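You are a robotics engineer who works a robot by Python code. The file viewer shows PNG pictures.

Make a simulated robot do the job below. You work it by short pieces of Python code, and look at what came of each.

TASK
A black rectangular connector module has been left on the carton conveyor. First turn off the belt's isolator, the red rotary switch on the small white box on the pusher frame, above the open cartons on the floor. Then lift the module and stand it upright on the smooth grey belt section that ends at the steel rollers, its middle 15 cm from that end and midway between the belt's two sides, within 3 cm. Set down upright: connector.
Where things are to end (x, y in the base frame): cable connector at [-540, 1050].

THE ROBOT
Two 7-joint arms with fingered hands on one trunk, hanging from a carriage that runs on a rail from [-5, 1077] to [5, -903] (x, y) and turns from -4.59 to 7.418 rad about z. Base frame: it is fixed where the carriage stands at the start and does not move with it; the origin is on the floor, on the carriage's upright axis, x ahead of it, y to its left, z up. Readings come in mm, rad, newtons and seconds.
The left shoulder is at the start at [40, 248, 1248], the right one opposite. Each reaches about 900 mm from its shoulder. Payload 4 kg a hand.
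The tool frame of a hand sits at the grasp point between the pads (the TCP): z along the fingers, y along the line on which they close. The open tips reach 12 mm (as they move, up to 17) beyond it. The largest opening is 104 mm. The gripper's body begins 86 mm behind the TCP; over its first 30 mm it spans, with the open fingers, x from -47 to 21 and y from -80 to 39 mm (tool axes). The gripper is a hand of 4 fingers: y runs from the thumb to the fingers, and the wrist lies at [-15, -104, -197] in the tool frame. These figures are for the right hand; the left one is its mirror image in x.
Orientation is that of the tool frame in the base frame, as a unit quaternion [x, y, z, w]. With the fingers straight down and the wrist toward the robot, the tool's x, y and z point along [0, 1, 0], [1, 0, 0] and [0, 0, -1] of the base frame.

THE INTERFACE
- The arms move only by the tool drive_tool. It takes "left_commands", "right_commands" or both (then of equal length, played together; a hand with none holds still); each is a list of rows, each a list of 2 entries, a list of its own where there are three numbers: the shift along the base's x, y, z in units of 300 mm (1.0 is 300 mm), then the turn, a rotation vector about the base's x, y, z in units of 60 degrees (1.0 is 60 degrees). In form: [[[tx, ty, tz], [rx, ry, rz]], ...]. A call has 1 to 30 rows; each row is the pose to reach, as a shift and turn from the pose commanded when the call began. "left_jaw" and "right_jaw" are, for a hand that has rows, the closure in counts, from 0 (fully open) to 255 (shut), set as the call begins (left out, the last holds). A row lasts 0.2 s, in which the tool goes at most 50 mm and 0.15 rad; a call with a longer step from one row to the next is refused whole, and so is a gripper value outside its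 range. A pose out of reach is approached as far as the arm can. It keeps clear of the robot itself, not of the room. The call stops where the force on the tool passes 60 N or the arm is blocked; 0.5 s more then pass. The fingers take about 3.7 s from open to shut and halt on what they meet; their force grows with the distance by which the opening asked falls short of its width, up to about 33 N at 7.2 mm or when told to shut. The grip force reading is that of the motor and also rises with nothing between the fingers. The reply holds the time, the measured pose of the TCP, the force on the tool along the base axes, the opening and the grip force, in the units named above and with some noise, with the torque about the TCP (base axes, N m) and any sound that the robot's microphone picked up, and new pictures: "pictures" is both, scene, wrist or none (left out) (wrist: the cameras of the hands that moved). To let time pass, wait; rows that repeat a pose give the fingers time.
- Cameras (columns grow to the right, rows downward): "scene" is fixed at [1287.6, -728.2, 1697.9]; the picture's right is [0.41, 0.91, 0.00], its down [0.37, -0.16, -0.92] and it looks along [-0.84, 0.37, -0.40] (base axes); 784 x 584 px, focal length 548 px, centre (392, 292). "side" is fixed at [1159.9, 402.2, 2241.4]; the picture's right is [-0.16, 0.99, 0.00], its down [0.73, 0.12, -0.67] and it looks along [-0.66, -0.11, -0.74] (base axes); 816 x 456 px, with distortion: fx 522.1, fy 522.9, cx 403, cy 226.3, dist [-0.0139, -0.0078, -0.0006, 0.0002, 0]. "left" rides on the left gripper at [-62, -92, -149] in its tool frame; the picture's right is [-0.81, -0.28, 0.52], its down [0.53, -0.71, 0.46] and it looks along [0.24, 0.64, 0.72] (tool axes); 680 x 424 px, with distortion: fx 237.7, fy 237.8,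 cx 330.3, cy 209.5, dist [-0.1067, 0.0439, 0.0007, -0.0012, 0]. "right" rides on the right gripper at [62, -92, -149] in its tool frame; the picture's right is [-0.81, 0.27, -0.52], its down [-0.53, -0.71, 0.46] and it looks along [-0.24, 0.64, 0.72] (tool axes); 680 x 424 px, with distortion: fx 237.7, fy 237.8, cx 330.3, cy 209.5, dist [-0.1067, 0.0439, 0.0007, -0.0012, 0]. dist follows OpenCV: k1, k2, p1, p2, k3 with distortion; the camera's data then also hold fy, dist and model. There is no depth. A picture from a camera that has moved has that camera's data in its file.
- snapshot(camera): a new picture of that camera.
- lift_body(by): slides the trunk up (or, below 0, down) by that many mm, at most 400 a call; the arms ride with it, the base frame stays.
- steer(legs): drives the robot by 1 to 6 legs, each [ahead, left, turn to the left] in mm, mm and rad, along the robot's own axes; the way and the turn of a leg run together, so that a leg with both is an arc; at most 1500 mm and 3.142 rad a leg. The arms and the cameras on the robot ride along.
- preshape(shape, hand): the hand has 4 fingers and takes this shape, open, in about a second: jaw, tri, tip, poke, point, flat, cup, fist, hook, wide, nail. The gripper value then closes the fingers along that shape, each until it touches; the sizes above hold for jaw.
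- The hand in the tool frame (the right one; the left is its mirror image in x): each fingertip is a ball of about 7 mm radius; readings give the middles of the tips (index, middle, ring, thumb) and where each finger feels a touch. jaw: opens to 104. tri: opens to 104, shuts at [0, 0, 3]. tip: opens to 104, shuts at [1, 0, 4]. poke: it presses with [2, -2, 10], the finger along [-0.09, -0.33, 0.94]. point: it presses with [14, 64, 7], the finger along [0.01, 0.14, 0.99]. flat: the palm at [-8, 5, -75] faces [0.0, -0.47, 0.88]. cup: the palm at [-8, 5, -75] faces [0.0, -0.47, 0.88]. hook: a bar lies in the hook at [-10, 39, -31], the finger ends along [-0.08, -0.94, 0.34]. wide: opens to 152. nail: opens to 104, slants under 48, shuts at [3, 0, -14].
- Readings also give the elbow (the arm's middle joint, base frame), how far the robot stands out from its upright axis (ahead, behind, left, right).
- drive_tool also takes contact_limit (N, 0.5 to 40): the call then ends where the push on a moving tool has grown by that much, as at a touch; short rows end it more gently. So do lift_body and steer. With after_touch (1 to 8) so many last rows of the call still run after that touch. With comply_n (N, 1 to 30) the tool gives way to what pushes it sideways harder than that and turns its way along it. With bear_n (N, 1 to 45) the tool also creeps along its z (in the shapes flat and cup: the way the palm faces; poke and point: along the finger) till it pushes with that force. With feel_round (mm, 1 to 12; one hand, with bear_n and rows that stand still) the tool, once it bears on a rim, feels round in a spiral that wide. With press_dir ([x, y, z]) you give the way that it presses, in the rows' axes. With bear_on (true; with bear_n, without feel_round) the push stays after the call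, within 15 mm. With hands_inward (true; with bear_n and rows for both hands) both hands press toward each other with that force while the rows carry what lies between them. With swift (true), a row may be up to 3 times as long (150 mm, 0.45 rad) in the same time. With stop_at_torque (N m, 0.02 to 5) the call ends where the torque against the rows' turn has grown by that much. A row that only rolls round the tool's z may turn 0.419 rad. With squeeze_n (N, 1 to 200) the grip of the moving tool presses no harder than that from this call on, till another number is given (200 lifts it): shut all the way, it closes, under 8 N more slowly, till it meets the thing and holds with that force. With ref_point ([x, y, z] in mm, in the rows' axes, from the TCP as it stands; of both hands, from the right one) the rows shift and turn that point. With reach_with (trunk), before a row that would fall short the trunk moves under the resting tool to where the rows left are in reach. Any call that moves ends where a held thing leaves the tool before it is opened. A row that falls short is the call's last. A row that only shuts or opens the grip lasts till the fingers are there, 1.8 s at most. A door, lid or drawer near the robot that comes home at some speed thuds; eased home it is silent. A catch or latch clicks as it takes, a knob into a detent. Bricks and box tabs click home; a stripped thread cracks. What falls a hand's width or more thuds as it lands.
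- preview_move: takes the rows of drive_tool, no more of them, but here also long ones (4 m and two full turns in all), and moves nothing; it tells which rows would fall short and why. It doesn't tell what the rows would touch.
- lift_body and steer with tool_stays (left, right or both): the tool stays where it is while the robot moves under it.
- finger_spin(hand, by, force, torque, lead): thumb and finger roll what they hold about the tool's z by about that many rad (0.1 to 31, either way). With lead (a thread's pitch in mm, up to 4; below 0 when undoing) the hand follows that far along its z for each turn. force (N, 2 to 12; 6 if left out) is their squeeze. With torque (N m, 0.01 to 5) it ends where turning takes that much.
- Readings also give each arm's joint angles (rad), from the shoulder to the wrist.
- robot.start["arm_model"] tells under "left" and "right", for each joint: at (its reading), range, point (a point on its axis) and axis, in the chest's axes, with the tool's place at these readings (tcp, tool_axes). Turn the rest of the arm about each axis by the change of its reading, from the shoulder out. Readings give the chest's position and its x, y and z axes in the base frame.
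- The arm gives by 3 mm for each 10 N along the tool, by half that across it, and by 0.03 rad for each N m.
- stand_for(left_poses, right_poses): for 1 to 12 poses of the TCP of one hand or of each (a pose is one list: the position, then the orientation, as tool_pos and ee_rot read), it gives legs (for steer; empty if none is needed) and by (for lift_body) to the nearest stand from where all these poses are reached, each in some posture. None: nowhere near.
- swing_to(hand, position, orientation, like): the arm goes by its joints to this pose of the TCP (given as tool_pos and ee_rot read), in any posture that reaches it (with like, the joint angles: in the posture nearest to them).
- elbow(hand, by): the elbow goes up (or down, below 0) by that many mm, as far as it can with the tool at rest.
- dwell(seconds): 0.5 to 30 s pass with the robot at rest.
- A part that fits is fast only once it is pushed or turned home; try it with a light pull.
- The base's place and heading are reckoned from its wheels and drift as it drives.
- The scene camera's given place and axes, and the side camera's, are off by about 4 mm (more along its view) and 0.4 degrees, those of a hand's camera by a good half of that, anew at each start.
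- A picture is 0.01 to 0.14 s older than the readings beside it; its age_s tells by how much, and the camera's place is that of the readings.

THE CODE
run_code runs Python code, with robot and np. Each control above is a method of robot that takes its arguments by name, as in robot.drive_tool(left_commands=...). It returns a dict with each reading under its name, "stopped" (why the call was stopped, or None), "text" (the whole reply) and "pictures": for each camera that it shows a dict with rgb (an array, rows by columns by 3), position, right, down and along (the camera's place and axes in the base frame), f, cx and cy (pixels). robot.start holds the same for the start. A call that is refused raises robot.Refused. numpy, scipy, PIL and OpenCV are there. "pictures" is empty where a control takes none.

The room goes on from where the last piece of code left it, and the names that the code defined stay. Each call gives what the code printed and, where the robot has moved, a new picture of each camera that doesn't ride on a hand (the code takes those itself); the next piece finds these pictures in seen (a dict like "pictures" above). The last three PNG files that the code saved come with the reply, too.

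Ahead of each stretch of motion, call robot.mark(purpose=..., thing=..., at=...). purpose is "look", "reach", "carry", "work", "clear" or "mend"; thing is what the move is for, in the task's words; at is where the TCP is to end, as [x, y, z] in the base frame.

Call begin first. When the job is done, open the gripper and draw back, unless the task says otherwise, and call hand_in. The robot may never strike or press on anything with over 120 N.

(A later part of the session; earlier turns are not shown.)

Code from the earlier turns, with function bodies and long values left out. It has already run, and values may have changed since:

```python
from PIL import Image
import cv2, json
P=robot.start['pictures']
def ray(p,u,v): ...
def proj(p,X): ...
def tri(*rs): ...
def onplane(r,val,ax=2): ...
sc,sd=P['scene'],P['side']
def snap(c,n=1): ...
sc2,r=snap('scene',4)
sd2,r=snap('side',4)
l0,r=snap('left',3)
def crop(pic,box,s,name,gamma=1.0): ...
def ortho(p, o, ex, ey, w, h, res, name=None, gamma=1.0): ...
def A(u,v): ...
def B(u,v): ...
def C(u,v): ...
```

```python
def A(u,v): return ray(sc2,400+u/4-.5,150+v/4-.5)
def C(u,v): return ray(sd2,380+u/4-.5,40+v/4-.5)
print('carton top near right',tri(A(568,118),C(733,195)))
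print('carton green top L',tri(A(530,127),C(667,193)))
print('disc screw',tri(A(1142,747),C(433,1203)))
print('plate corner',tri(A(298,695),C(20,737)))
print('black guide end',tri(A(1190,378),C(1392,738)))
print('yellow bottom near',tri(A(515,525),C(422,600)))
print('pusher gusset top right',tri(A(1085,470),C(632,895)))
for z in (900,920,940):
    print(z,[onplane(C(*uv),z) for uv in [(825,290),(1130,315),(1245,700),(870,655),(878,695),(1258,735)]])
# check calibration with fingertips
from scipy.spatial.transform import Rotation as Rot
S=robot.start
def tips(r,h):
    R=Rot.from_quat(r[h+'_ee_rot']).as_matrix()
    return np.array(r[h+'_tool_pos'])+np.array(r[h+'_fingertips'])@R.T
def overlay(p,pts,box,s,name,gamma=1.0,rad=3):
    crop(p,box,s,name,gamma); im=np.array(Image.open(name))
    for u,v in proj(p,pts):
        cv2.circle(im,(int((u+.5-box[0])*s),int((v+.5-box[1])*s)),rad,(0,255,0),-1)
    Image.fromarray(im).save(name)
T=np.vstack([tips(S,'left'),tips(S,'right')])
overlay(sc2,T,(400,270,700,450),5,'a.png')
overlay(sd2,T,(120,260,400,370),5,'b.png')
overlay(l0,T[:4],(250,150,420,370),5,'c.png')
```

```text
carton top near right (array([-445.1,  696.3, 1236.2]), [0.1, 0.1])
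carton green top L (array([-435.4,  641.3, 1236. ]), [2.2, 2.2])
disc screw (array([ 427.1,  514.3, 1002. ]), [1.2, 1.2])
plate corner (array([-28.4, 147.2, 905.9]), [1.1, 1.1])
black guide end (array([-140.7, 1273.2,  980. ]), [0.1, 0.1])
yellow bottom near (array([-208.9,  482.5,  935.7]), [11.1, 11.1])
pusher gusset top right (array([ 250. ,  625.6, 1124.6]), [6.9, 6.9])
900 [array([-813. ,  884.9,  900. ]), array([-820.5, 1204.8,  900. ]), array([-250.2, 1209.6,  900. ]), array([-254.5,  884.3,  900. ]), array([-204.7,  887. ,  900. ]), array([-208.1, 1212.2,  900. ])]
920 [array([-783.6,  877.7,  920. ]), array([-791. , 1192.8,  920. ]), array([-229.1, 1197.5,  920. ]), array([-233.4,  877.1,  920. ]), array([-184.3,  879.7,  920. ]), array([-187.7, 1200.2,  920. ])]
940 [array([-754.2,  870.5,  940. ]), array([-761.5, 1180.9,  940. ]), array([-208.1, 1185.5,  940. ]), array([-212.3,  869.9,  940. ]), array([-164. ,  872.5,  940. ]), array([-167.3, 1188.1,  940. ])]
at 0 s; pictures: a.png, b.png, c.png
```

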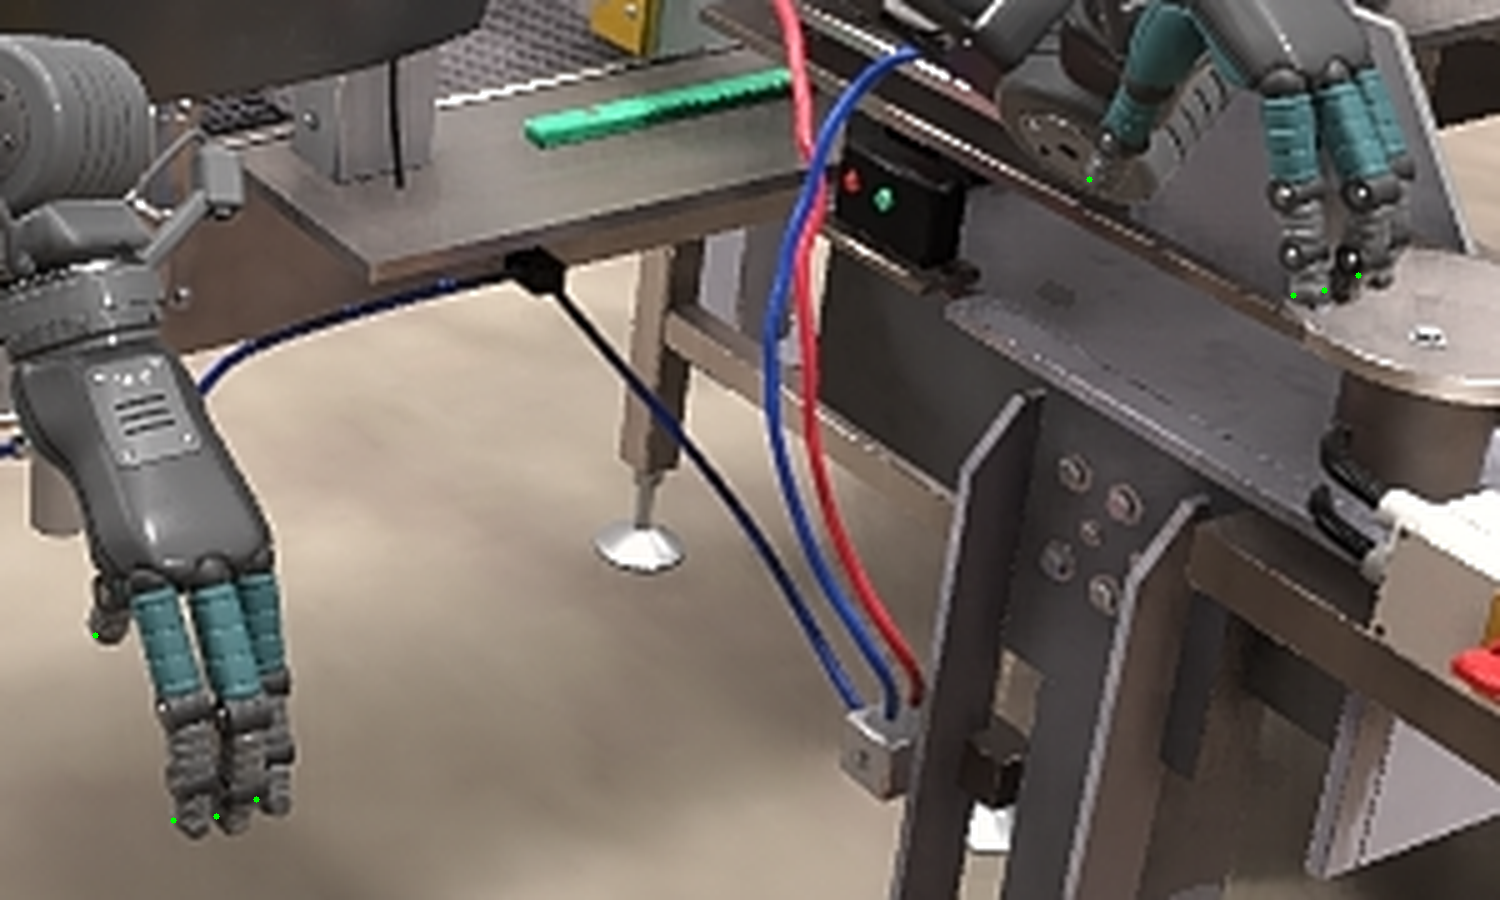

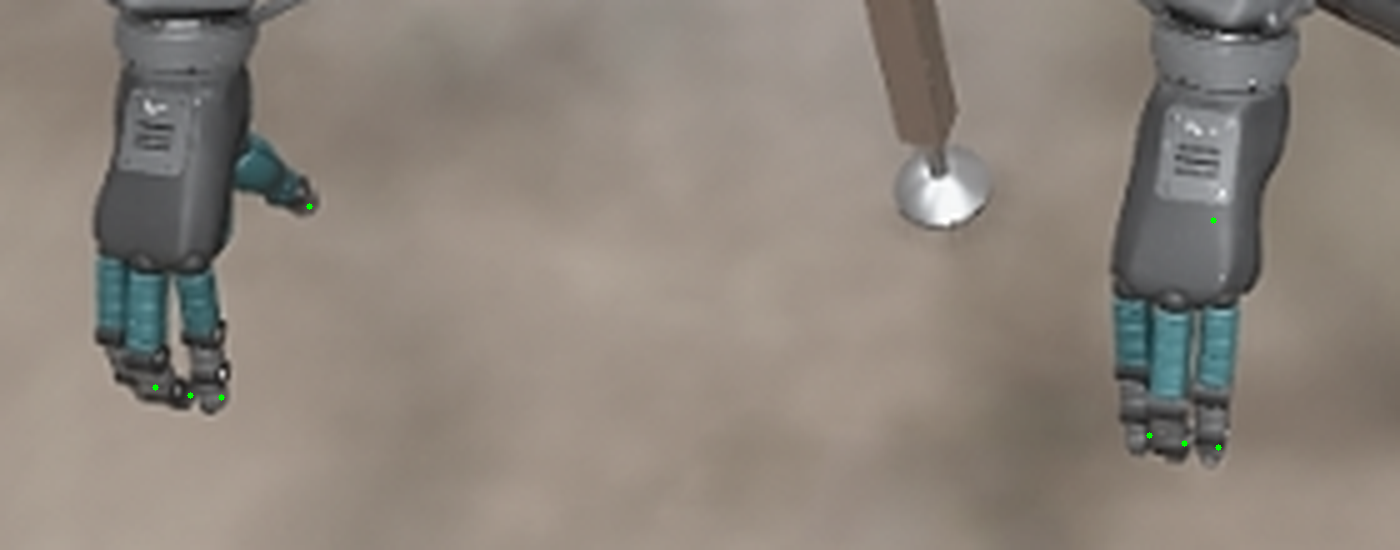

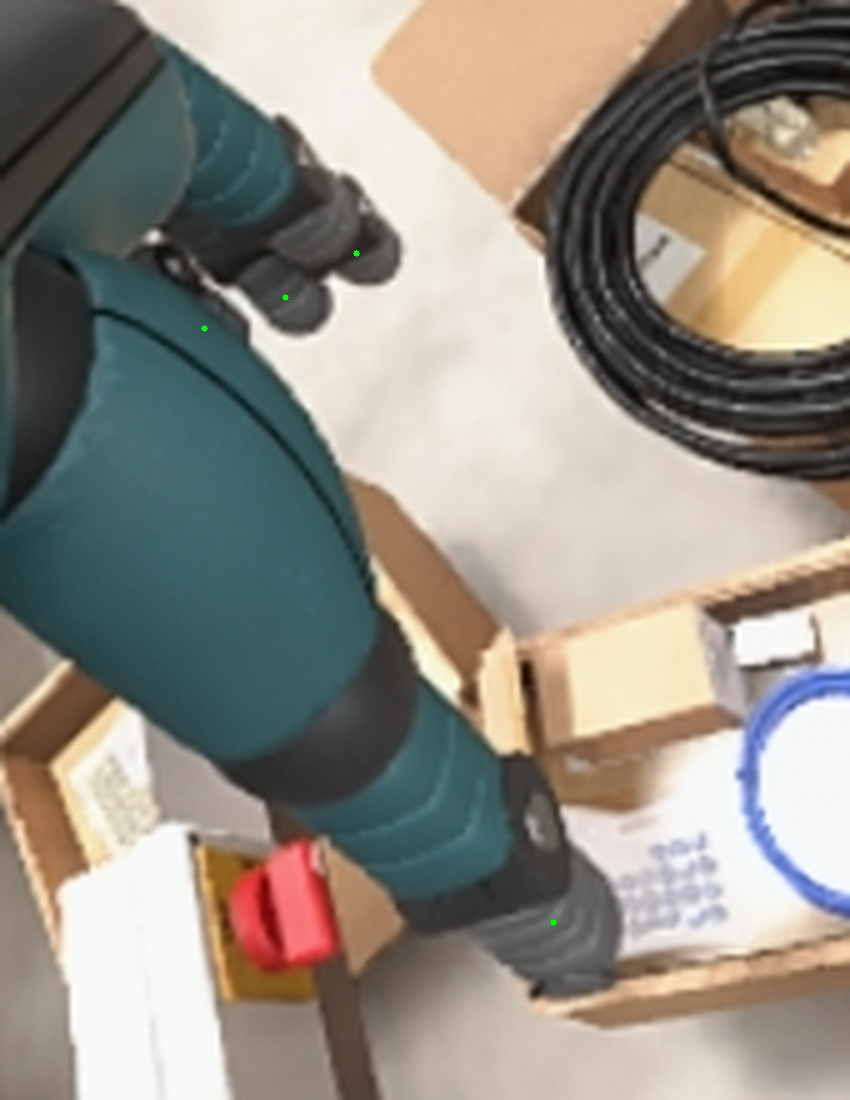

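```python
def fix(p,du,dv):
    q=dict(p); w=(-du/p['f'])*p['down']+(dv/p['f'])*p['right']
    R=Rot.from_rotvec(w).as_matrix()
    for k in('right','down','along'): q[k]=R@p[k]
    return q
FIX={'scene':(3.5,0),'side':(-1.8,0.6),'left':(1.0,-0.3),'right':(0,0)}
print(proj(sc2,T[4]),proj(fix(sc2,3.5,1),T[4]))
scf,sdf,lf=fix(sc2,*FIX['scene']),fix(sd2,*FIX['side']),fix(l0,*FIX['left'])
def A(u,v): return ray(scf,680+u/16-.5,375+v/16-.5)
def B(u,v): return ray(lf,270+u/14-.5,300+v/14-.5)
def C(u,v): return ray(sdf,400+u/6-.5,330+v/6-.5)
print('plate TL',tri(A(300,218),B(368,700),C(277,370)))
print('plate TR',tri(A(648,425),B(295,268),C(265,520)))
print('bar top front left',tri(A(170,440),B(655,555),C(203,400)))
print('bar top front right',tri(A(420,595),B(575,250),C(195,490)))
print('pointer',tri(A(352,568),B(605,305)))
print('bar top back left',tri(A(280,395),B(530,595)))
print('bar top back right',tri(A(495,535),B(470,320)))
print('mod top',tri(ray(scf,130+435/8-.5,250+292/8-.5),ray(sdf,160+385/8-.5,60+325/8-.5)))
AM=S['arm_model']
def fk(h,q):
    m=AM[h]; R=np.eye(3); t=np.zeros(3); pts=[]
    for i in range(7):
        p=np.array(m['point'][i]);a=np.array(m['axis'][i]);a=a/np.linalg.norm(a)
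        pts.append(R@p+t)
        Ri=Rot.from_rotvec(a*(q[i]-m['at'][i])).as_matrix()
        t=R@(p-Ri@p)+t; R=R@Ri
    return R@np.array(m['tcp'])+t, R@np.array(m['tool_axes']).T, np.array(pts)
from scipy.optimize import least_squares
def Rz(a): return Rot.from_rotvec([0,0,a]).as_matrix()
def Ry(a): return Rot.from_rotvec([0,a,0]).as_matrix()
def Rx(a): return Rot.from_rotvec([a,0,0]).as_matrix()
def ik(h,p,R,q0,ch,hd,w=3.):
    m=AM[h]; lo,hi=np.array(m['range']).T
    pc=Rz(-hd)@(np.array(p)-ch); Rc=Rz(-hd)@R
    q0=np.clip(q0,lo+1e-4,hi-1e-4)
    def f(q):
        a,b,_=fk(h,q)
        return np.r_[a-pc,300*Rot.from_matrix(b@Rc.T).as_rotvec(),w*(q-q0)]
    s=least_squares(f,q0,bounds=(lo,hi),max_nfev=60)
    e=f(s.x); pts=fk(h,s.x)[2]@Rz(hd).T+ch
    return s.x,np.linalg.norm(e[:6]),pts
def frame(y,z):
    z=np.array(z,float);z/=np.linalg.norm(z);y=np.array(y,float);y-=z*(y@z);y/=np.linalg.norm(y)
    return np.stack([np.cross(y,z),y,z],1)
def slerp(R0,R1,t): return Rot.from_rotvec(t*Rot.from_matrix(R1@R0.T).as_rotvec()).as_matrix()@R0
np.set_printoptions(suppress=True,precision=2,linewidth=160)
K=np.array([582,408,908.])
q0=np.array(S['left_joint angles'])
for yc,hd in [(0,0),(-200,-0.3),(-200,-0.6),(-150,-0.9)]:
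  for ty in (-1,1):
    ch=np.array([0,yc,1248.]); p0,R0,_=fk('left',q0); p0=Rz(hd)@p0+ch; R0=Rz(hd)@R0
    Rg=frame([0,0,ty],[0,1,0]); q=q0
    for t in np.linspace(0,1,12):
        q,e,pts=ik('left',p0+(K-p0)*t,slerp(R0,Rg,t),q,ch,hd)
    print(yc,hd,ty,'grasp',q,round(e,1),pts[3])
    for t in np.linspace(0,1,7)[1:]:
        q,e,pts=ik('left',K,Ry(-t*np.pi/2)@Rg,q,ch,hd)
        if t in(0.5,1): print('     ',t,q,round(e,1),pts[3])
```

```text
[[450.70406606 429.40880157]] [[454.27463334 430.56960922]]
plate TL (array([549. , 422.7, 934.7]), [2.6, 0.5, 2.9])
plate TR (array([609.9, 424.9, 930.9]), [6.0, 2.1, 7.5])
bar top front left (array([557.2, 391.9, 908.5]), [1.8, 0.1, 1.8])
bar top front right (array([599.6, 393.2, 908.5]), [1.5, 0.7, 1.0])
pointer (array([590.3, 389. , 909.6]), [0.9, 0.9])
bar top back left (array([558.3, 409.8, 913.7]), [0.5, 0.5])
bar top back right (array([596.2, 410. , 913. ]), [0.2, 0.2])
mod top (array([-533. , -686. ,  982.6]), [0.5, 0.5])
0 0 -1 grasp [ 1.12  0.52 -1.47  1.12  0.53 -1.85 -0.95] 0.0 [ 308.16  382.43 1120.24]
      0.5 [ 1.02  0.69 -1.48  1.46  0.12 -1.72 -0.26] 0.0 [ 270.    432.37 1108.56]
      1.0 [ 0.91  0.69 -1.54  1.45 -0.4  -1.77  0.44] 0.0 [ 253.49  431.27 1083.17]
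0 0 1 grasp [ 0.79  0.   -0.64  0.19 -1.51 -2.01  2.04] 9.4 [ 288.11  230.72 1037.39]
      0.5 [ 0.88 -0.21  1.12  0.32 -2.86 -2.01  2.86] 52.8 [ 298.38  206.96 1053.69]
      1.0 [ 0.63 -0.18  0.2   0.93 -1.77 -2.01  3.  ] 107.7 [ 253.75  197.05 1007.35]
-200 -0.3 -1 grasp [ 0.58  1.24 -0.95  1.33  0.52 -1.58 -1.07] 0.0 [ 281.43  286.17 1151.2 ]
      0.5 [ 0.38  1.43 -0.97  1.6   0.19 -1.32 -0.14] 0.0 [ 245.77  316.55 1189.32]
      1.0 [ 0.26  1.37 -1.02  1.56 -0.34 -1.48  0.74] 0.0 [ 241.34  312.49 1164.55]
-200 -0.3 1 grasp [ 0.44  0.73 -0.76  0.62 -0.94 -1.94  2.12] 0.1 [ 295.17  178.86 1026.7 ]
      0.5 [ 0.73  0.55 -0.59  0.18 -0.83 -1.97  2.95] 22.3 [ 357.82  110.07 1051.97]
      1.0 [ 0.5   0.28  0.59  1.   -1.57 -1.78  3.  ] 80.4 [304.73  76.23 990.44]
-200 -0.6 -1 grasp [-0.92  1.16  0.56  1.5   0.46 -1.55 -1.07] 0.0 [ 281.96  275.94 1157.44]
      0.5 [-0.95  0.84  0.68  1.73 -0.1  -1.26 -0.47] 0.0 [ 193.51  277.69 1111.67]
      1.0 [-0.81  0.63  0.58  1.67 -0.84 -1.13  0.37] 0.0 [ 152.82  245.3  1056.53]
-200 -0.6 1 grasp [ 0.93  1.04 -2.55  0.9   0.84 -2.01  2.79] 0.0 [ 431.6   134.78 1120.64]
      0.5 [ 0.34  0.82 -0.39  0.33 -0.56 -2.01  3.  ] 2.1 [ 387.45  112.81 1039.89]
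      1.0 [ 0.29  0.37  1.01  1.11 -1.57 -1.71  3.  ] 63.3 [336.83  43.55 972.85]
-150 -0.9 -1 grasp [-1.15  0.71  0.91  1.65  0.33 -1.59 -1.14] 0.0 [ 273.09  274.7  1137.  ]
      0.5 [-1.07  0.4   0.93  1.84 -0.18 -1.22 -0.56] 0.0 [ 184.38  258.35 1094.44]
      1.0 [-0.89  0.19  0.9   1.76 -0.95 -1.01  0.31] 0.0 [ 143.16  208.05 1035.46]
-150 -0.9 1 grasp [ 2.57  2.57 -2.57  1.04 -1.2  -1.9   2.05] 13.1 [ 293.21  186.75 1013.3 ]
      0.5 [ 2.87  2.55 -2.37  0.8  -1.19 -2.01  2.77] 0.0 [346.03 133.59 994.25]
      1.0 [ 2.97  2.57 -2.06  1.1  -1.1  -1.99  3.  ] 74.0 [356.62 120.81 991.99]
at 0 s; pictures: none, as the robot has not moved
```

```python
from scipy.interpolate import CubicSpline, PchipInterpolator
last=S
def pose(h,r=None):
    r=r or last
    return np.array(r[h+'_tool_pos'],float),Rot.from_quat(r[h+'_ee_rot']).as_matrix()
def bez(Ps,t):
    Ps=[np.array(p,float) for p in Ps]
    while len(Ps)>1: Ps=[a+(b-a)*t for a,b in zip(Ps,Ps[1:])]
    return Ps[0]
def ease(n):
    v=np.minimum(1,np.minimum(np.arange(1,n+1),np.arange(n,0,-1))/3.); s=np.cumsum(v); return s/s[-1]
def path(h,ctrl,R1,n=None,step=42,rstep=0.13,rfun=lambda t:t):
    p0,R0=pose(h); R1=R0 if R1 is None else R1
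    for m in ([n] if n else range(2,31)):
        ps=[(bez([p0]+list(ctrl),t),slerp(R0,R1,rfun(t))) for t in ease(m)]
        al=[(p0,R0)]+ps
        if all(np.linalg.norm(a[0]-b[0])<=step and Rot.from_matrix(b[1]@a[1].T).magnitude()<=rstep for a,b in zip(al,al[1:])): break
    return ps
def rows(h,ps):
    p0,R0=pose(h)
    return [[((p-p0)/300).tolist(),(Rot.from_matrix(R@R0.T).as_rotvec()/(np.pi/3)).tolist()] for p,R in ps]
def show(r,hs=('left','right')):
    global last; last=r
    print(r['text'])
robot.mark(purpose='reach',thing="belt's isolator (red rotary switch)",at=[569,396,905])
r=robot.steer(legs=[[30,-198,-0.3]]); show(r)
Rg=frame([0,0,-1],[0,1,0])
ps=path('left',[[569,130,905],[569,335,905]],Rg,rfun=lambda t:min(1,t*1.15))
print(len(ps)); print(robot.preview_move(left_commands=rows('left',ps))['text'])
```

```text
clock: 2.0
left_tool_pos: [570.1, -169.6, 1175.8]
left_ee_rot: [0.803, 0.596, 0.0, 0.0]
left_contact_force: [0.1, -1.0, -0.3]
left_ft_torque: [0.0, -0.05, -0.02]
left_gripper_width: 103.9
left_finger_force: 0.1
left_shape: jaw
left_fingertips: [[-5.1, 58.0, 3.1], [11.5, 59.2, 3.5], [28.1, 60.7, -0.4], [-0.1, -59.5, 1.4]]
left_joint angles: [0.976, 0.524, -0.468, 2.019, 0.679, -2.009, 0.679]
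left_elbow: [398.5, 99.9, 1109.5]
right_tool_pos: [426.1, -647.7, 1077.0]
right_ee_rot: [0.803, 0.596, 0.0, 0.0]
right_contact_force: [1.0, -0.7, 0.0]
right_ft_torque: [-0.03, 0.01, 0.01]
right_gripper_width: 103.8
right_finger_force: 0.0
right_shape: jaw
right_fingertips: [[5.8, 57.8, 2.4], [-11.1, 58.8, 3.8], [-28.4, 58.9, 0.0], [-0.5, -58.6, 2.6]]
right_joint angles: [0.654, 0.962, -0.398, 2.061, 0.862, -1.566, 0.62]
right_elbow: [28.5, -736.1, 1112.3]
trunk travel left (down, up): [-370.0, 393.0]
robot x, y, heading: [-1.2, -196.8, -0.295]
stands out: [614.0, 94.0, 476.0, 591.0]
chest position: [0.4, -196.7, 1248.7]
chest axes: [[0.957, -0.2901, -0.0002], [0.2901, 0.957, 0.0001], [0.0001, -0.0002, 1.0]]
21
every row is in reach
left fingertips at the last pose, as now bent (base frame): [[562.0, 339.0, 847.0], [579.0, 340.0, 846.0], [596.0, 336.0, 845.0], [568.0, 337.0, 964.0]]
at 2 s; pictures: scene, side
```

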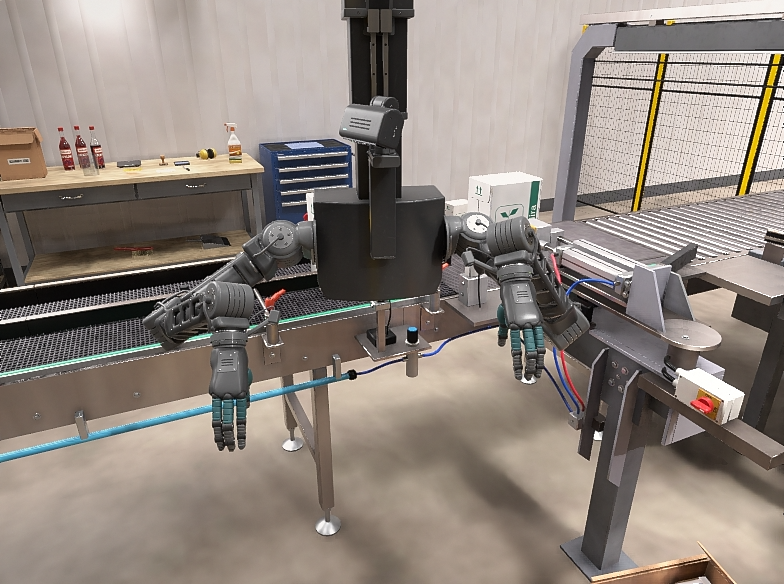

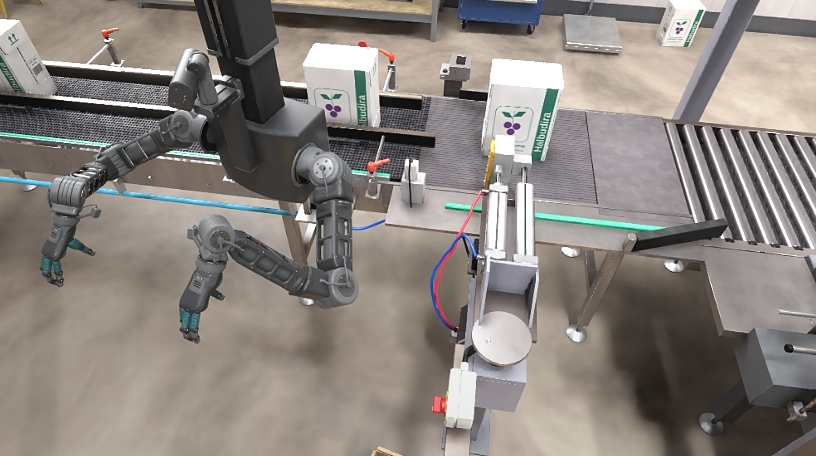

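```python
robot.mark(purpose='reach',thing="belt's isolator (red rotary switch)",at=[569,396,905])
r=robot.drive_tool(left_commands=rows('left',ps),left_jaw=40); show(r)
l1,_=snap('left',3); sc3,_=snap('scene',2); sd3,_=snap('side',2)
bar=np.array([[557,390,911],[599,390,911],[557,390,899],[599,390,899],[548,422,935],[608,422,935],[548,422,875],[608,422,875]])
overlay(fix(l1,*FIX['left']),np.vstack([bar,tips(r,'left')]),(280,180,440,360),6,'a.png')
overlay(fix(sc3,*FIX['scene']),np.vstack([bar,tips(r,'left')]),(600,330,760,470),6,'b.png')
overlay(fix(sd3,*FIX['side']),np.vstack([bar,tips(r,'left')]),(360,350,500,456),6,'c.png')
```

```text
clock: 6.7
left_tool_pos: [567.9, 335.3, 904.2]
left_ee_rot: [0.708, 0.002, 0.0, -0.706]
left_contact_force: [0.3, -0.1, -0.5]
left_ft_torque: [0.02, 0.02, 0.01]
left_gripper_width: 88.3
left_finger_force: 0.1
left_shape: jaw
left_fingertips: [[-6.1, 50.3, 3.9], [11.6, 51.0, 4.5], [26.3, 52.0, 0.4], [0.1, -51.8, 2.9]]
left_joint angles: [0.827, 1.227, -1.281, 1.478, 0.609, -1.702, -0.887]
left_elbow: [299.1, 281.5, 1163.4]
right_tool_pos: [426.3, -648.3, 1076.7]
right_ee_rot: [0.803, 0.596, 0.0, 0.0]
right_contact_force: [0.2, 0.2, 0.3]
right_ft_torque: [0.02, 0.01, 0.0]
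right_gripper_width: 103.8
right_finger_force: 0.0
right_shape: jaw
right_fingertips: [[5.8, 57.8, 2.4], [-11.1, 58.8, 3.8], [-28.4, 58.9, 0.0], [-0.5, -58.6, 2.6]]
right_joint angles: [0.651, 0.962, -0.398, 2.061, 0.862, -1.564, 0.62]
right_elbow: [28.5, -736.1, 1112.3]
left joints allow a turn about the tool's z of: [1.571, -3.665]
trunk travel left (down, up): [-370.0, 393.0]
robot x, y, heading: [-1.2, -197.2, -0.295]
stands out: [614.0, 94.0, 694.0, 591.0]
chest position: [1.3, -199.0, 1248.8]
chest axes: [[0.9569, -0.2903, 0.0], [0.2903, 0.9569, -0.0001], [0.0, 0.0001, 1.0]]
at 7 s; pictures: scene, side, a.png, b.png, c.png
```

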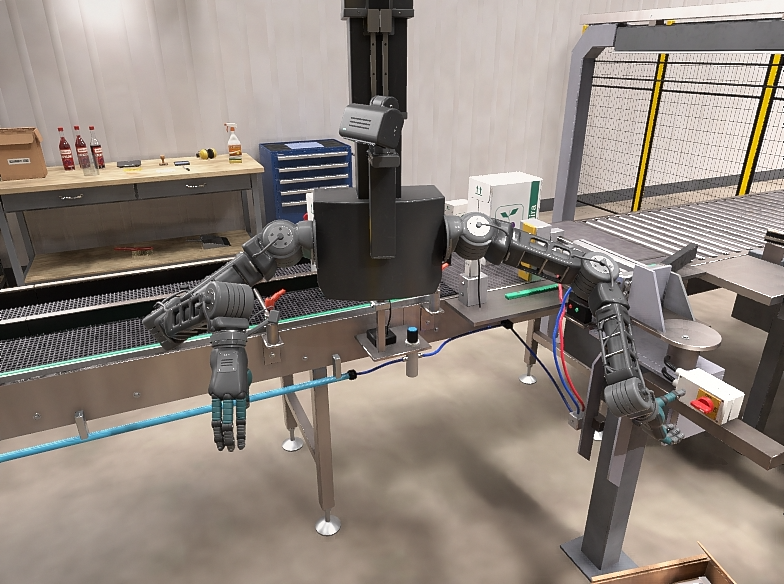

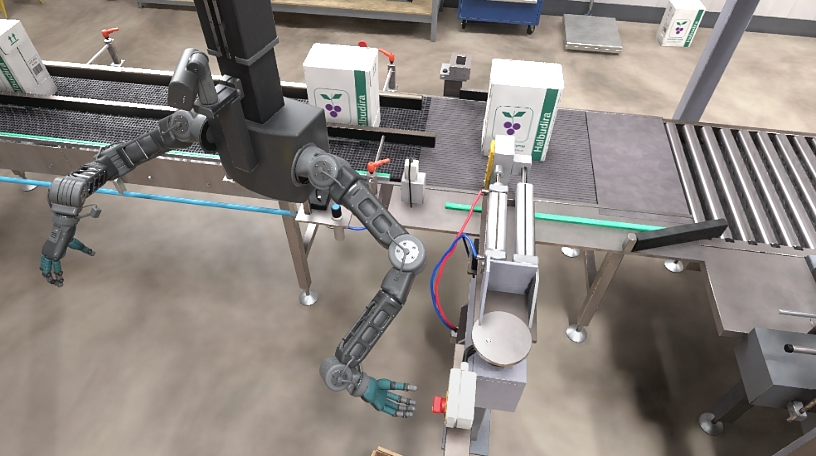

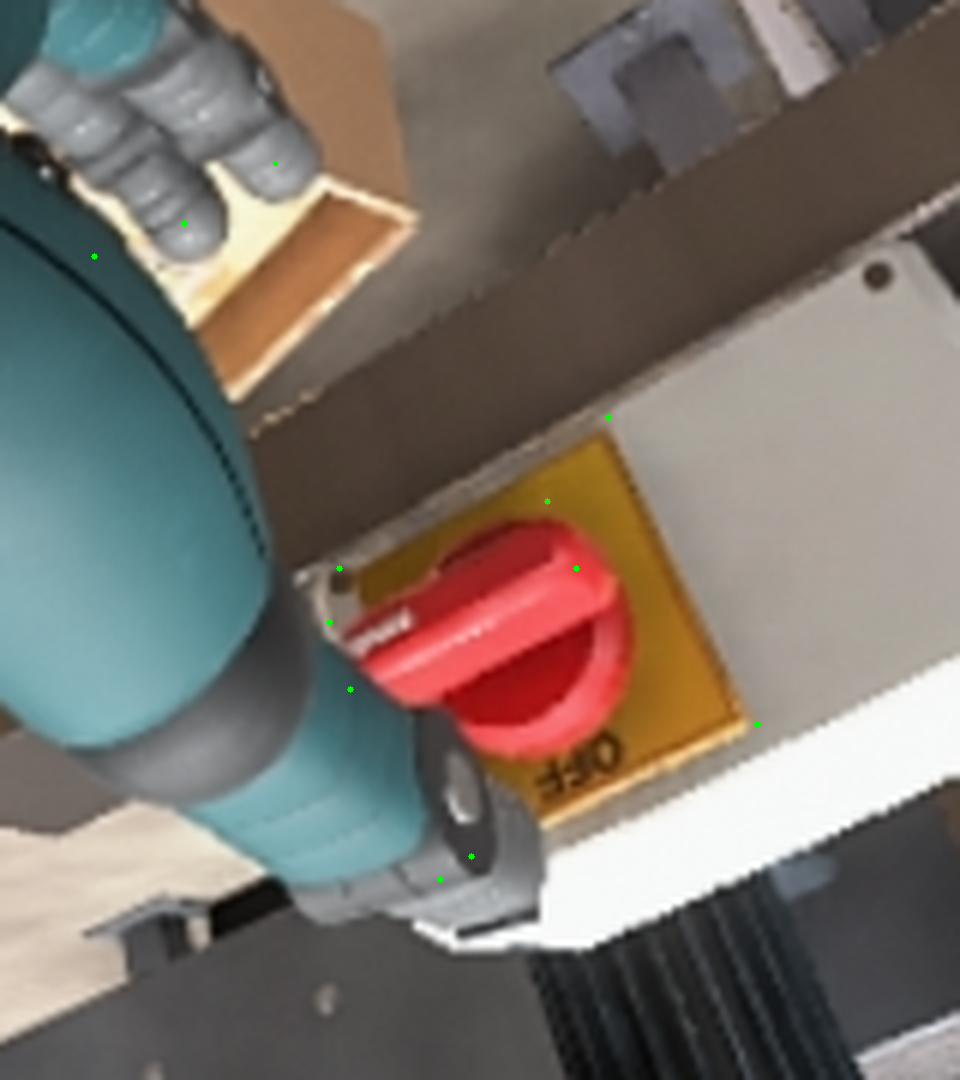

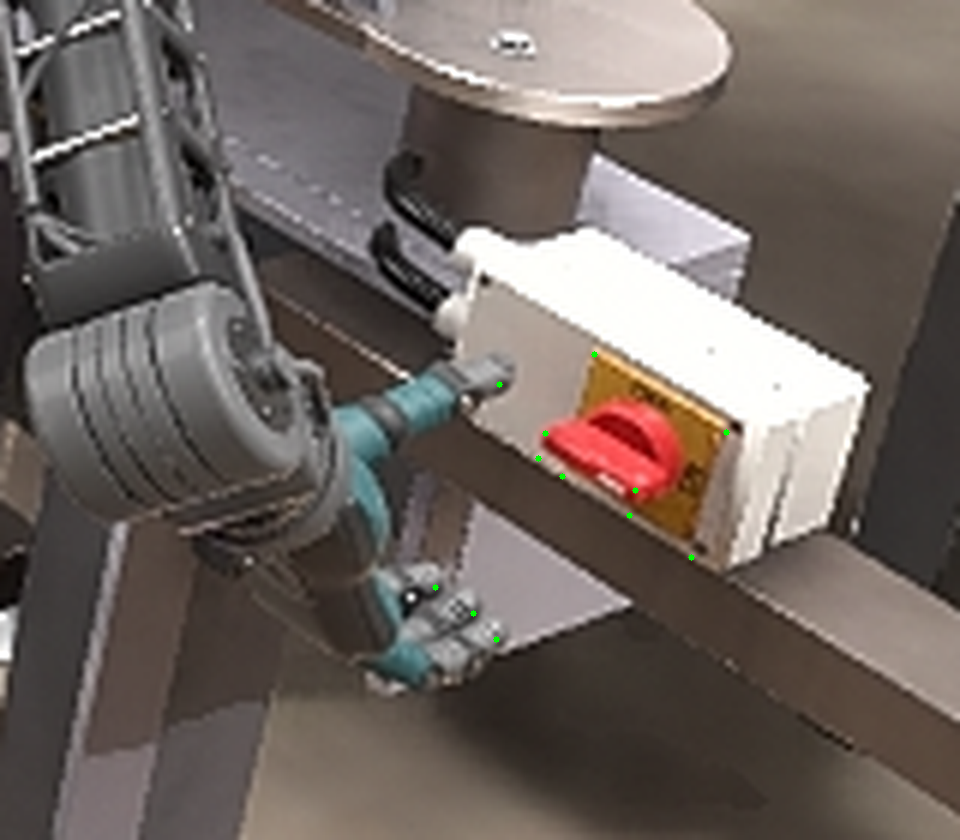

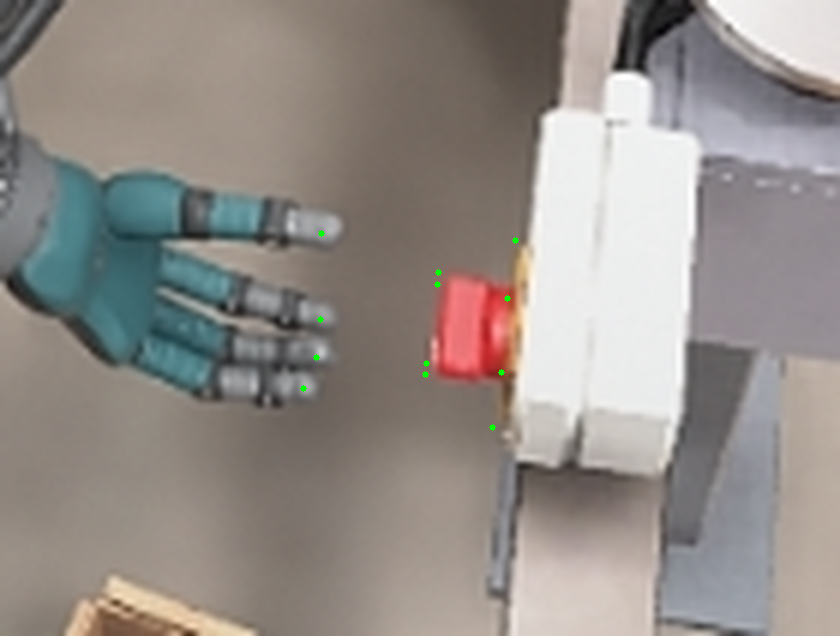

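```python
lf1=fix(l1,*FIX['left'])
def D(u,v): return ray(lf1,280+u/6-.5,180+v/6-.5)
scf=fix(sc2,3.0,-1.0); sdf=fix(sd2,-1.4,-0.2)
a=tri(A(300,218),B(368,700),C(277,370),D(742,718)); print('plate TL',a)
print('plate BL',tri(B(605,695),D(602,433)),onplane(D(602,433),a[0][1],1))
print('screw BR',tri(A(588,742),D(342,580)))
print('screw BL',tri(ray(scf,640+215/6-.5,330+395/6-.5),D(877,275)))
print('pointer',tri(A(352,568),B(605,305),D(380,634)))
print('OFF',tri(A(450,338),D(580,765)))
print('bar front left mid',onplane(D(555,540),391,1),'hub edge',onplane(D(592,620),410,1),onplane(D(440,700),410,1),onplane(D(540,715),410,1))
ortho(lf1,[540,422,945],[1,0,0],[0,0,-1],80,80,10,'a.png')
ortho(lf1,[540,391,945],[1,0,0],[0,0,-1],80,80,10,'b.png')
```

```text
plate TL (array([550.3, 423.2, 932.7]), [1.8, 1.7, 3.3, 0.2])
plate BL (array([551.4, 426.5, 874.9]), [0.2, 0.2]) [550.6 423.2 876.5]
screw BR (array([610.1, 426.8, 875.5]), [0.6, 0.6])
screw BL (array([494. , 424.1, 876.9]), [0.7, 0.7])
pointer (array([591.4, 391.3, 905.5]), [0.8, 1.1, 0.9])
OFF (array([577.2, 421.3, 929. ]), [0.7, 0.7])
bar front left mid [558.6 391.  904.8] hub edge [563.  410.  911.7] [592.8 410.  911.7] [577.3 410.  921.6]
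at 7 s; pictures: a.png, b.png
```

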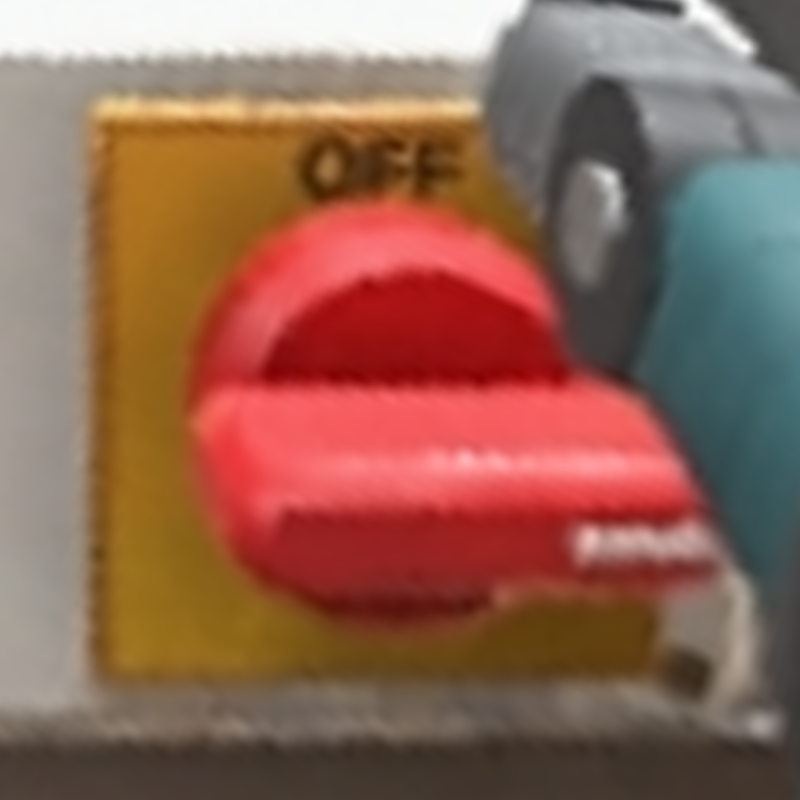

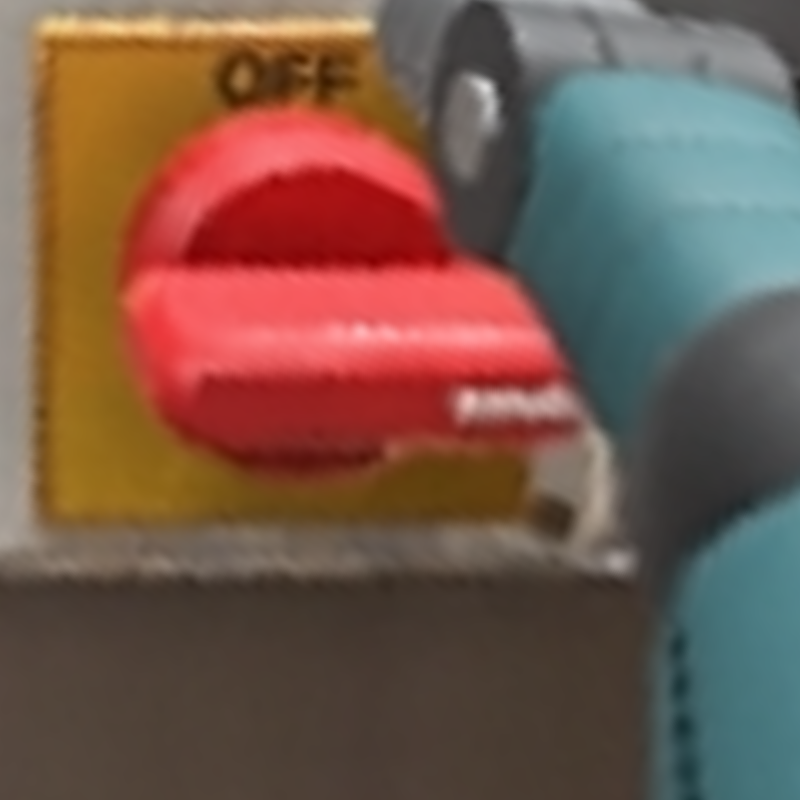

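```python
def show(r,h=None):
    global last; last=r
    o={'left':'right','right':'left',None:'zzz'}[h]
    print('\n'.join(l for l in r['text'].split('\n') if not l.startswith(o) and not l.startswith('chest axes')));print('--')
ps=path('left',[[569.5,395.5,904.7]],Rg,n=7)
r=robot.drive_tool(left_commands=rows('left',ps),left_jaw=165); show(r,'left')
if not r['stopped'] and np.linalg.norm(r['left_contact_force'])<5:
    r=robot.drive_tool(left_commands=[[[0,0,0],[0,0,0]]],left_jaw=255,squeeze_n=25); show(r,'left')
l2,_=snap('left',2); sc3,_=snap('scene',2); sd3,_=snap('side',2)
crop(l2,(260,160,440,360),5,'a.png');crop(sc3,(620,340,760,460),7,'b.png');crop(sd3,(380,360,500,456),8,'c.png')
```

```text
clock: 8.6
left_tool_pos: [569.4, 395.5, 906.2]
left_ee_rot: [-0.706, 0.003, 0.001, 0.708]
left_contact_force: [0.2, -0.1, -0.2]
left_ft_torque: [0.01, 0.02, 0.01]
left_gripper_width: 36.7
left_finger_force: 0.1
left_shape: jaw
left_fingertips: [[-5.6, 25.0, 4.3], [11.0, 24.2, 4.3], [26.9, 25.5, -0.3], [0.1, -25.7, 2.5]]
left_joint angles: [0.801, 1.29, -1.272, 1.4, 0.613, -1.578, -0.967]
left_elbow: [283.5, 292.5, 1170.0]
left joints allow a turn about the tool's z of: [1.396, -3.491]
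trunk travel left (down, up): [-370.0, 393.0]
robot x, y, heading: [-1.2, -197.2, -0.295]
stands out: [614.0, 94.0, 753.0, 591.0]
chest position: [1.3, -198.9, 1248.7]
--
clock: 10.6
left_tool_pos: [571.3, 396.0, 905.9]
left_ee_rot: [-0.707, 0.005, 0.001, 0.707]
left_contact_force: [2.2, 0.3, -0.5]
left_mean force: [0.14, -0.05, -0.22]
left_ft_torque: [-0.07, 0.07, -0.01]
left_gripper_width: 7.6
left_finger_force: 25.1
left_shape: jaw
left_fingertips: [[-8.2, 11.0, 3.9], [11.1, 10.3, 3.4], [26.6, 10.0, 0.4], [-0.9, -10.3, 1.8]]
left_touch: [[-8.6, 7.2, 4.2], [11.3, 7.0, 4.1], [27.1, 6.4, -0.3], [-1.4, -4.1, 2.1]]
left_joint angles: [0.801, 1.29, -1.272, 1.398, 0.614, -1.578, -0.97]
left_elbow: [289.0, 291.4, 1174.3]
left joints allow a turn about the tool's z of: [1.396, -3.491]
trunk travel left (down, up): [-370.0, 393.0]
robot x, y, heading: [-1.2, -197.2, -0.295]
stands out: [614.0, 94.0, 752.0, 591.0]
chest position: [1.3, -199.0, 1248.7]
--
at 11 s; pictures: scene, side, a.png, b.png, c.png
```

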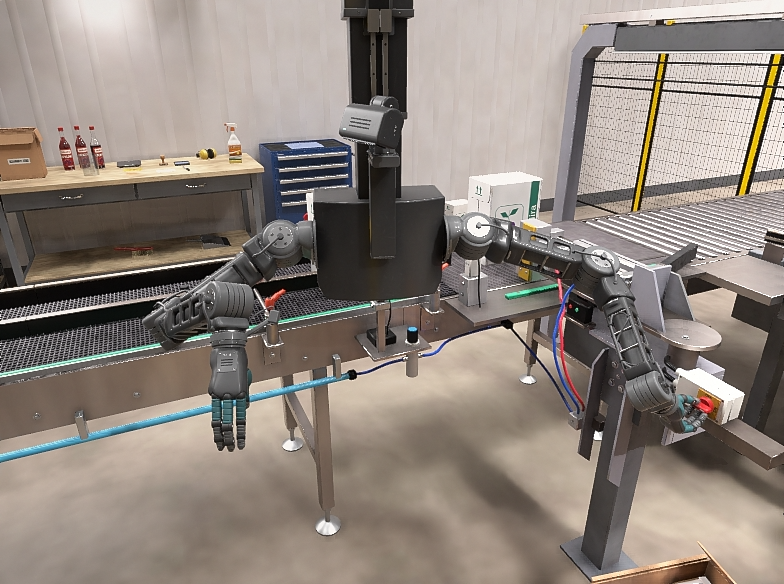

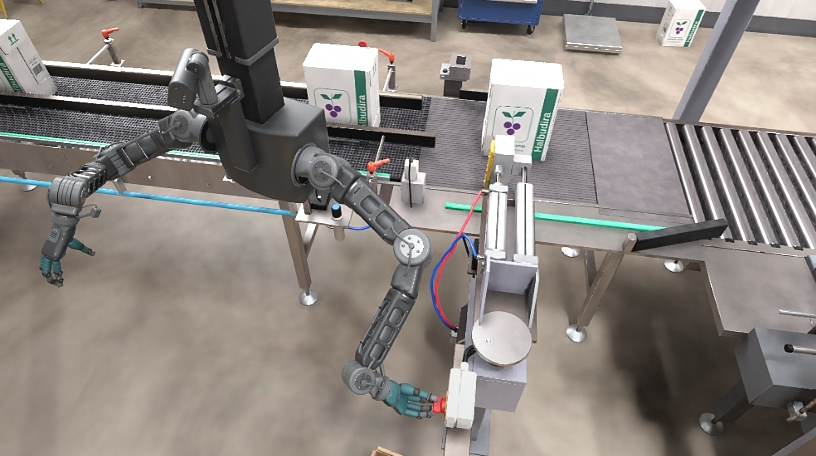

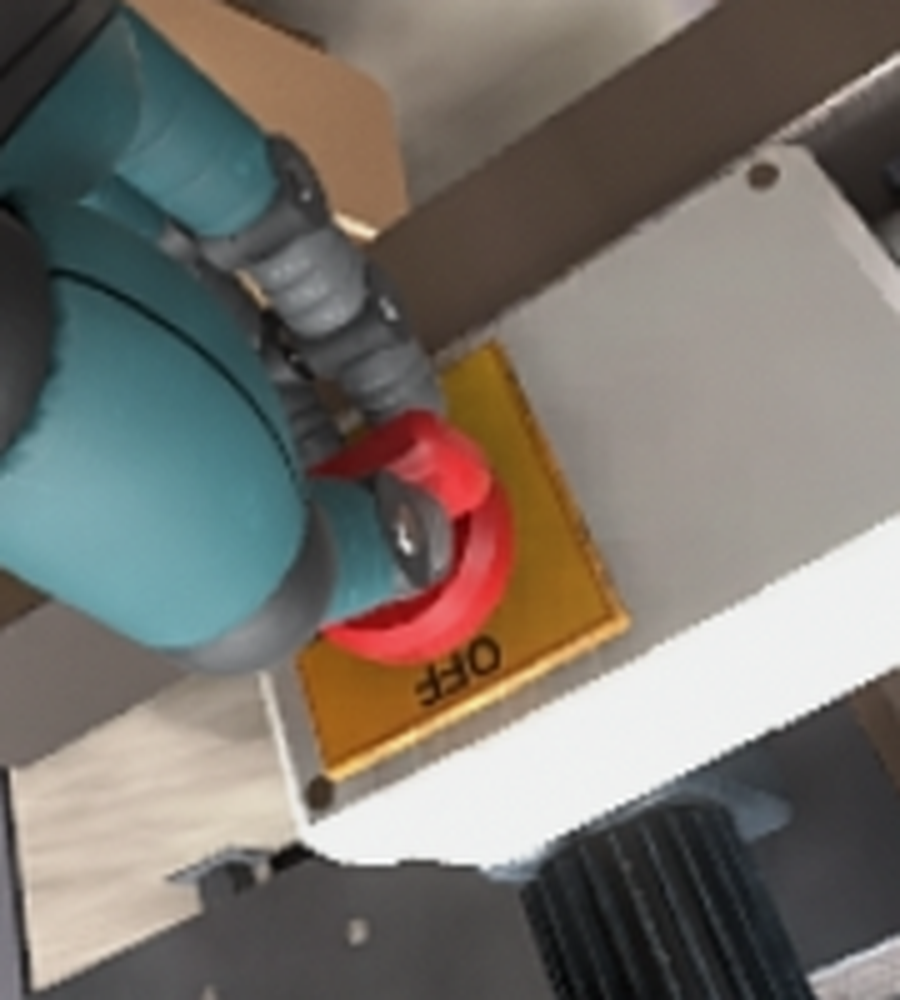

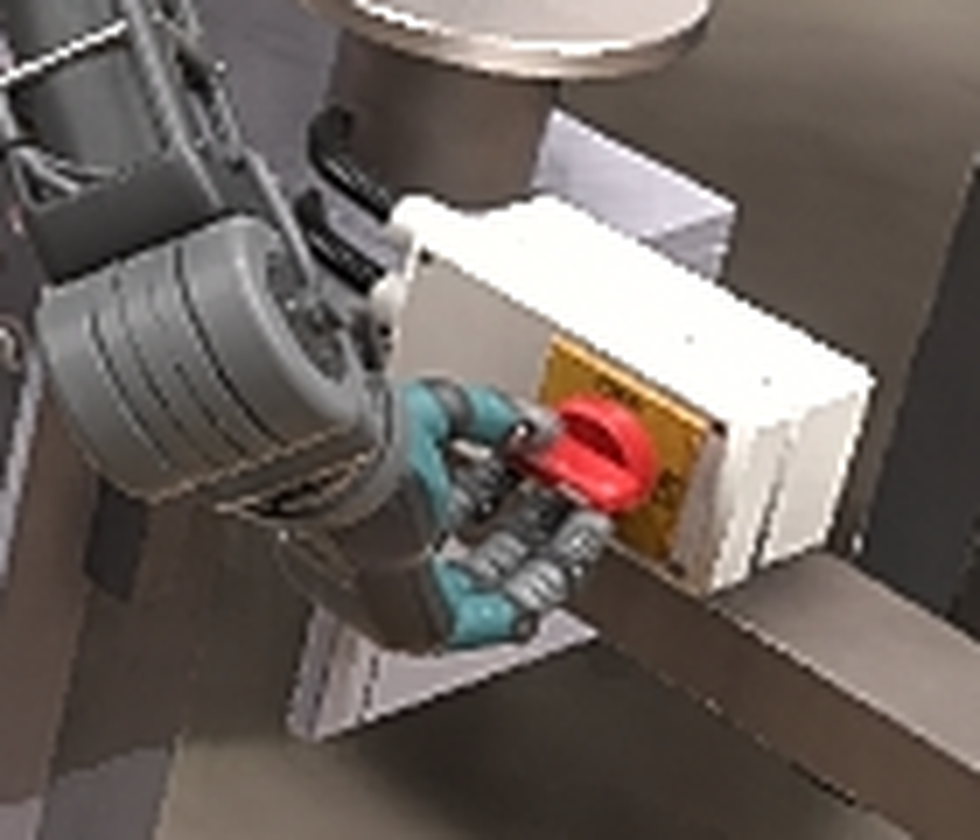

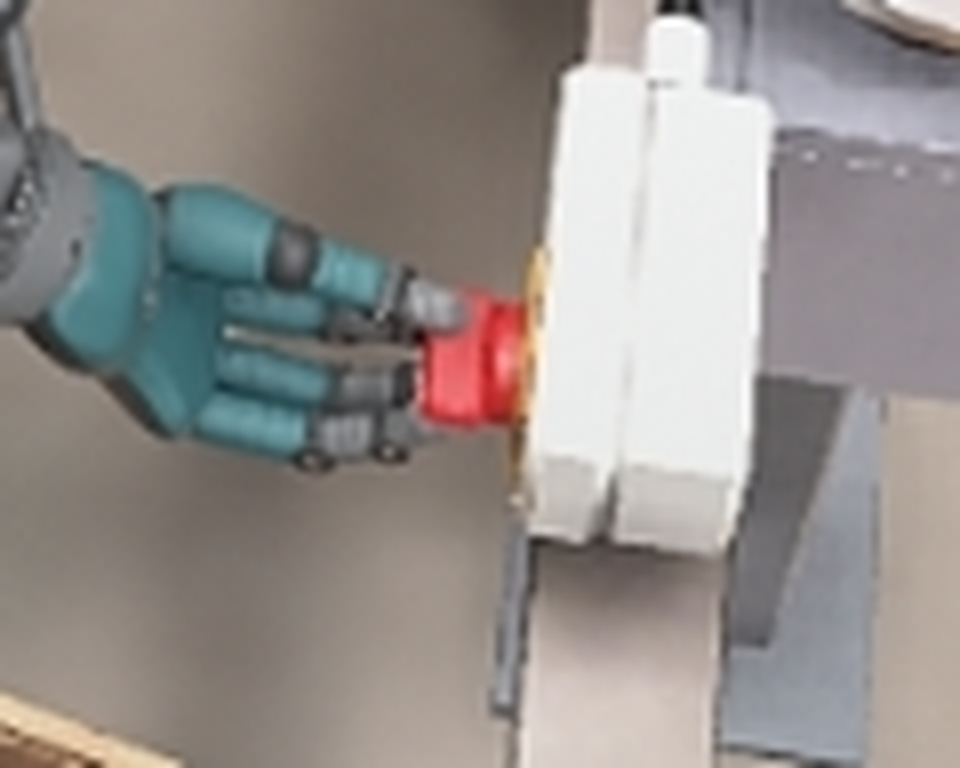

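```python
robot.mark(purpose='work',thing="belt's isolator (red rotary switch)",at=[578,396,897])
rw=[[[0,0,0],[0,-t*91/60,0]] for t in ease(15)]
r=robot.drive_tool(left_commands=rw,ref_point=[8,0,-0.7],stop_at_torque=1.0); show(r,'left')
l2,_=snap('left',2); sc3,_=snap('scene',2); sd3,_=snap('side',2)
crop(l2,(260,160,440,360),5,'a.png');crop(sc3,(620,340,760,460),7,'b.png');crop(sd3,(380,360,500,456),8,'c.png')
```

```text
clock: 14.1
left_tool_pos: [578.8, 396.0, 897.1]
left_ee_rot: [0.496, 0.504, 0.506, -0.494]
left_contact_force: [3.6, 0.2, 1.0]
left_ft_torque: [0.03, 0.16, -0.02]
left_gripper_width: 7.1
left_finger_force: 24.6
left_shape: jaw
left_fingertips: [[-6.6, 10.6, 2.7], [11.1, 10.3, 3.4], [26.8, 10.7, 0.6], [0.4, -10.6, 2.2]]
left_touch: [[-5.8, 6.2, 2.9], [11.1, 5.9, 3.8], [26.8, 6.4, 1.1], [-0.1, -6.6, 2.0]]
left_joint angles: [0.494, 1.342, -1.306, 1.555, -0.321, -1.534, 0.801]
left_elbow: [253.3, 307.8, 1165.9]
left joints allow a turn about the tool's z of: [2.618, -1.745]
trunk travel left (down, up): [-370.0, 393.0]
robot x, y, heading: [-1.2, -197.2, -0.295]
stands out: [614.0, 94.0, 751.0, 591.0]
chest position: [1.7, -198.8, 1248.7]
heard: click
--
at 14 s; pictures: scene, side, a.png, b.png, c.png
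```

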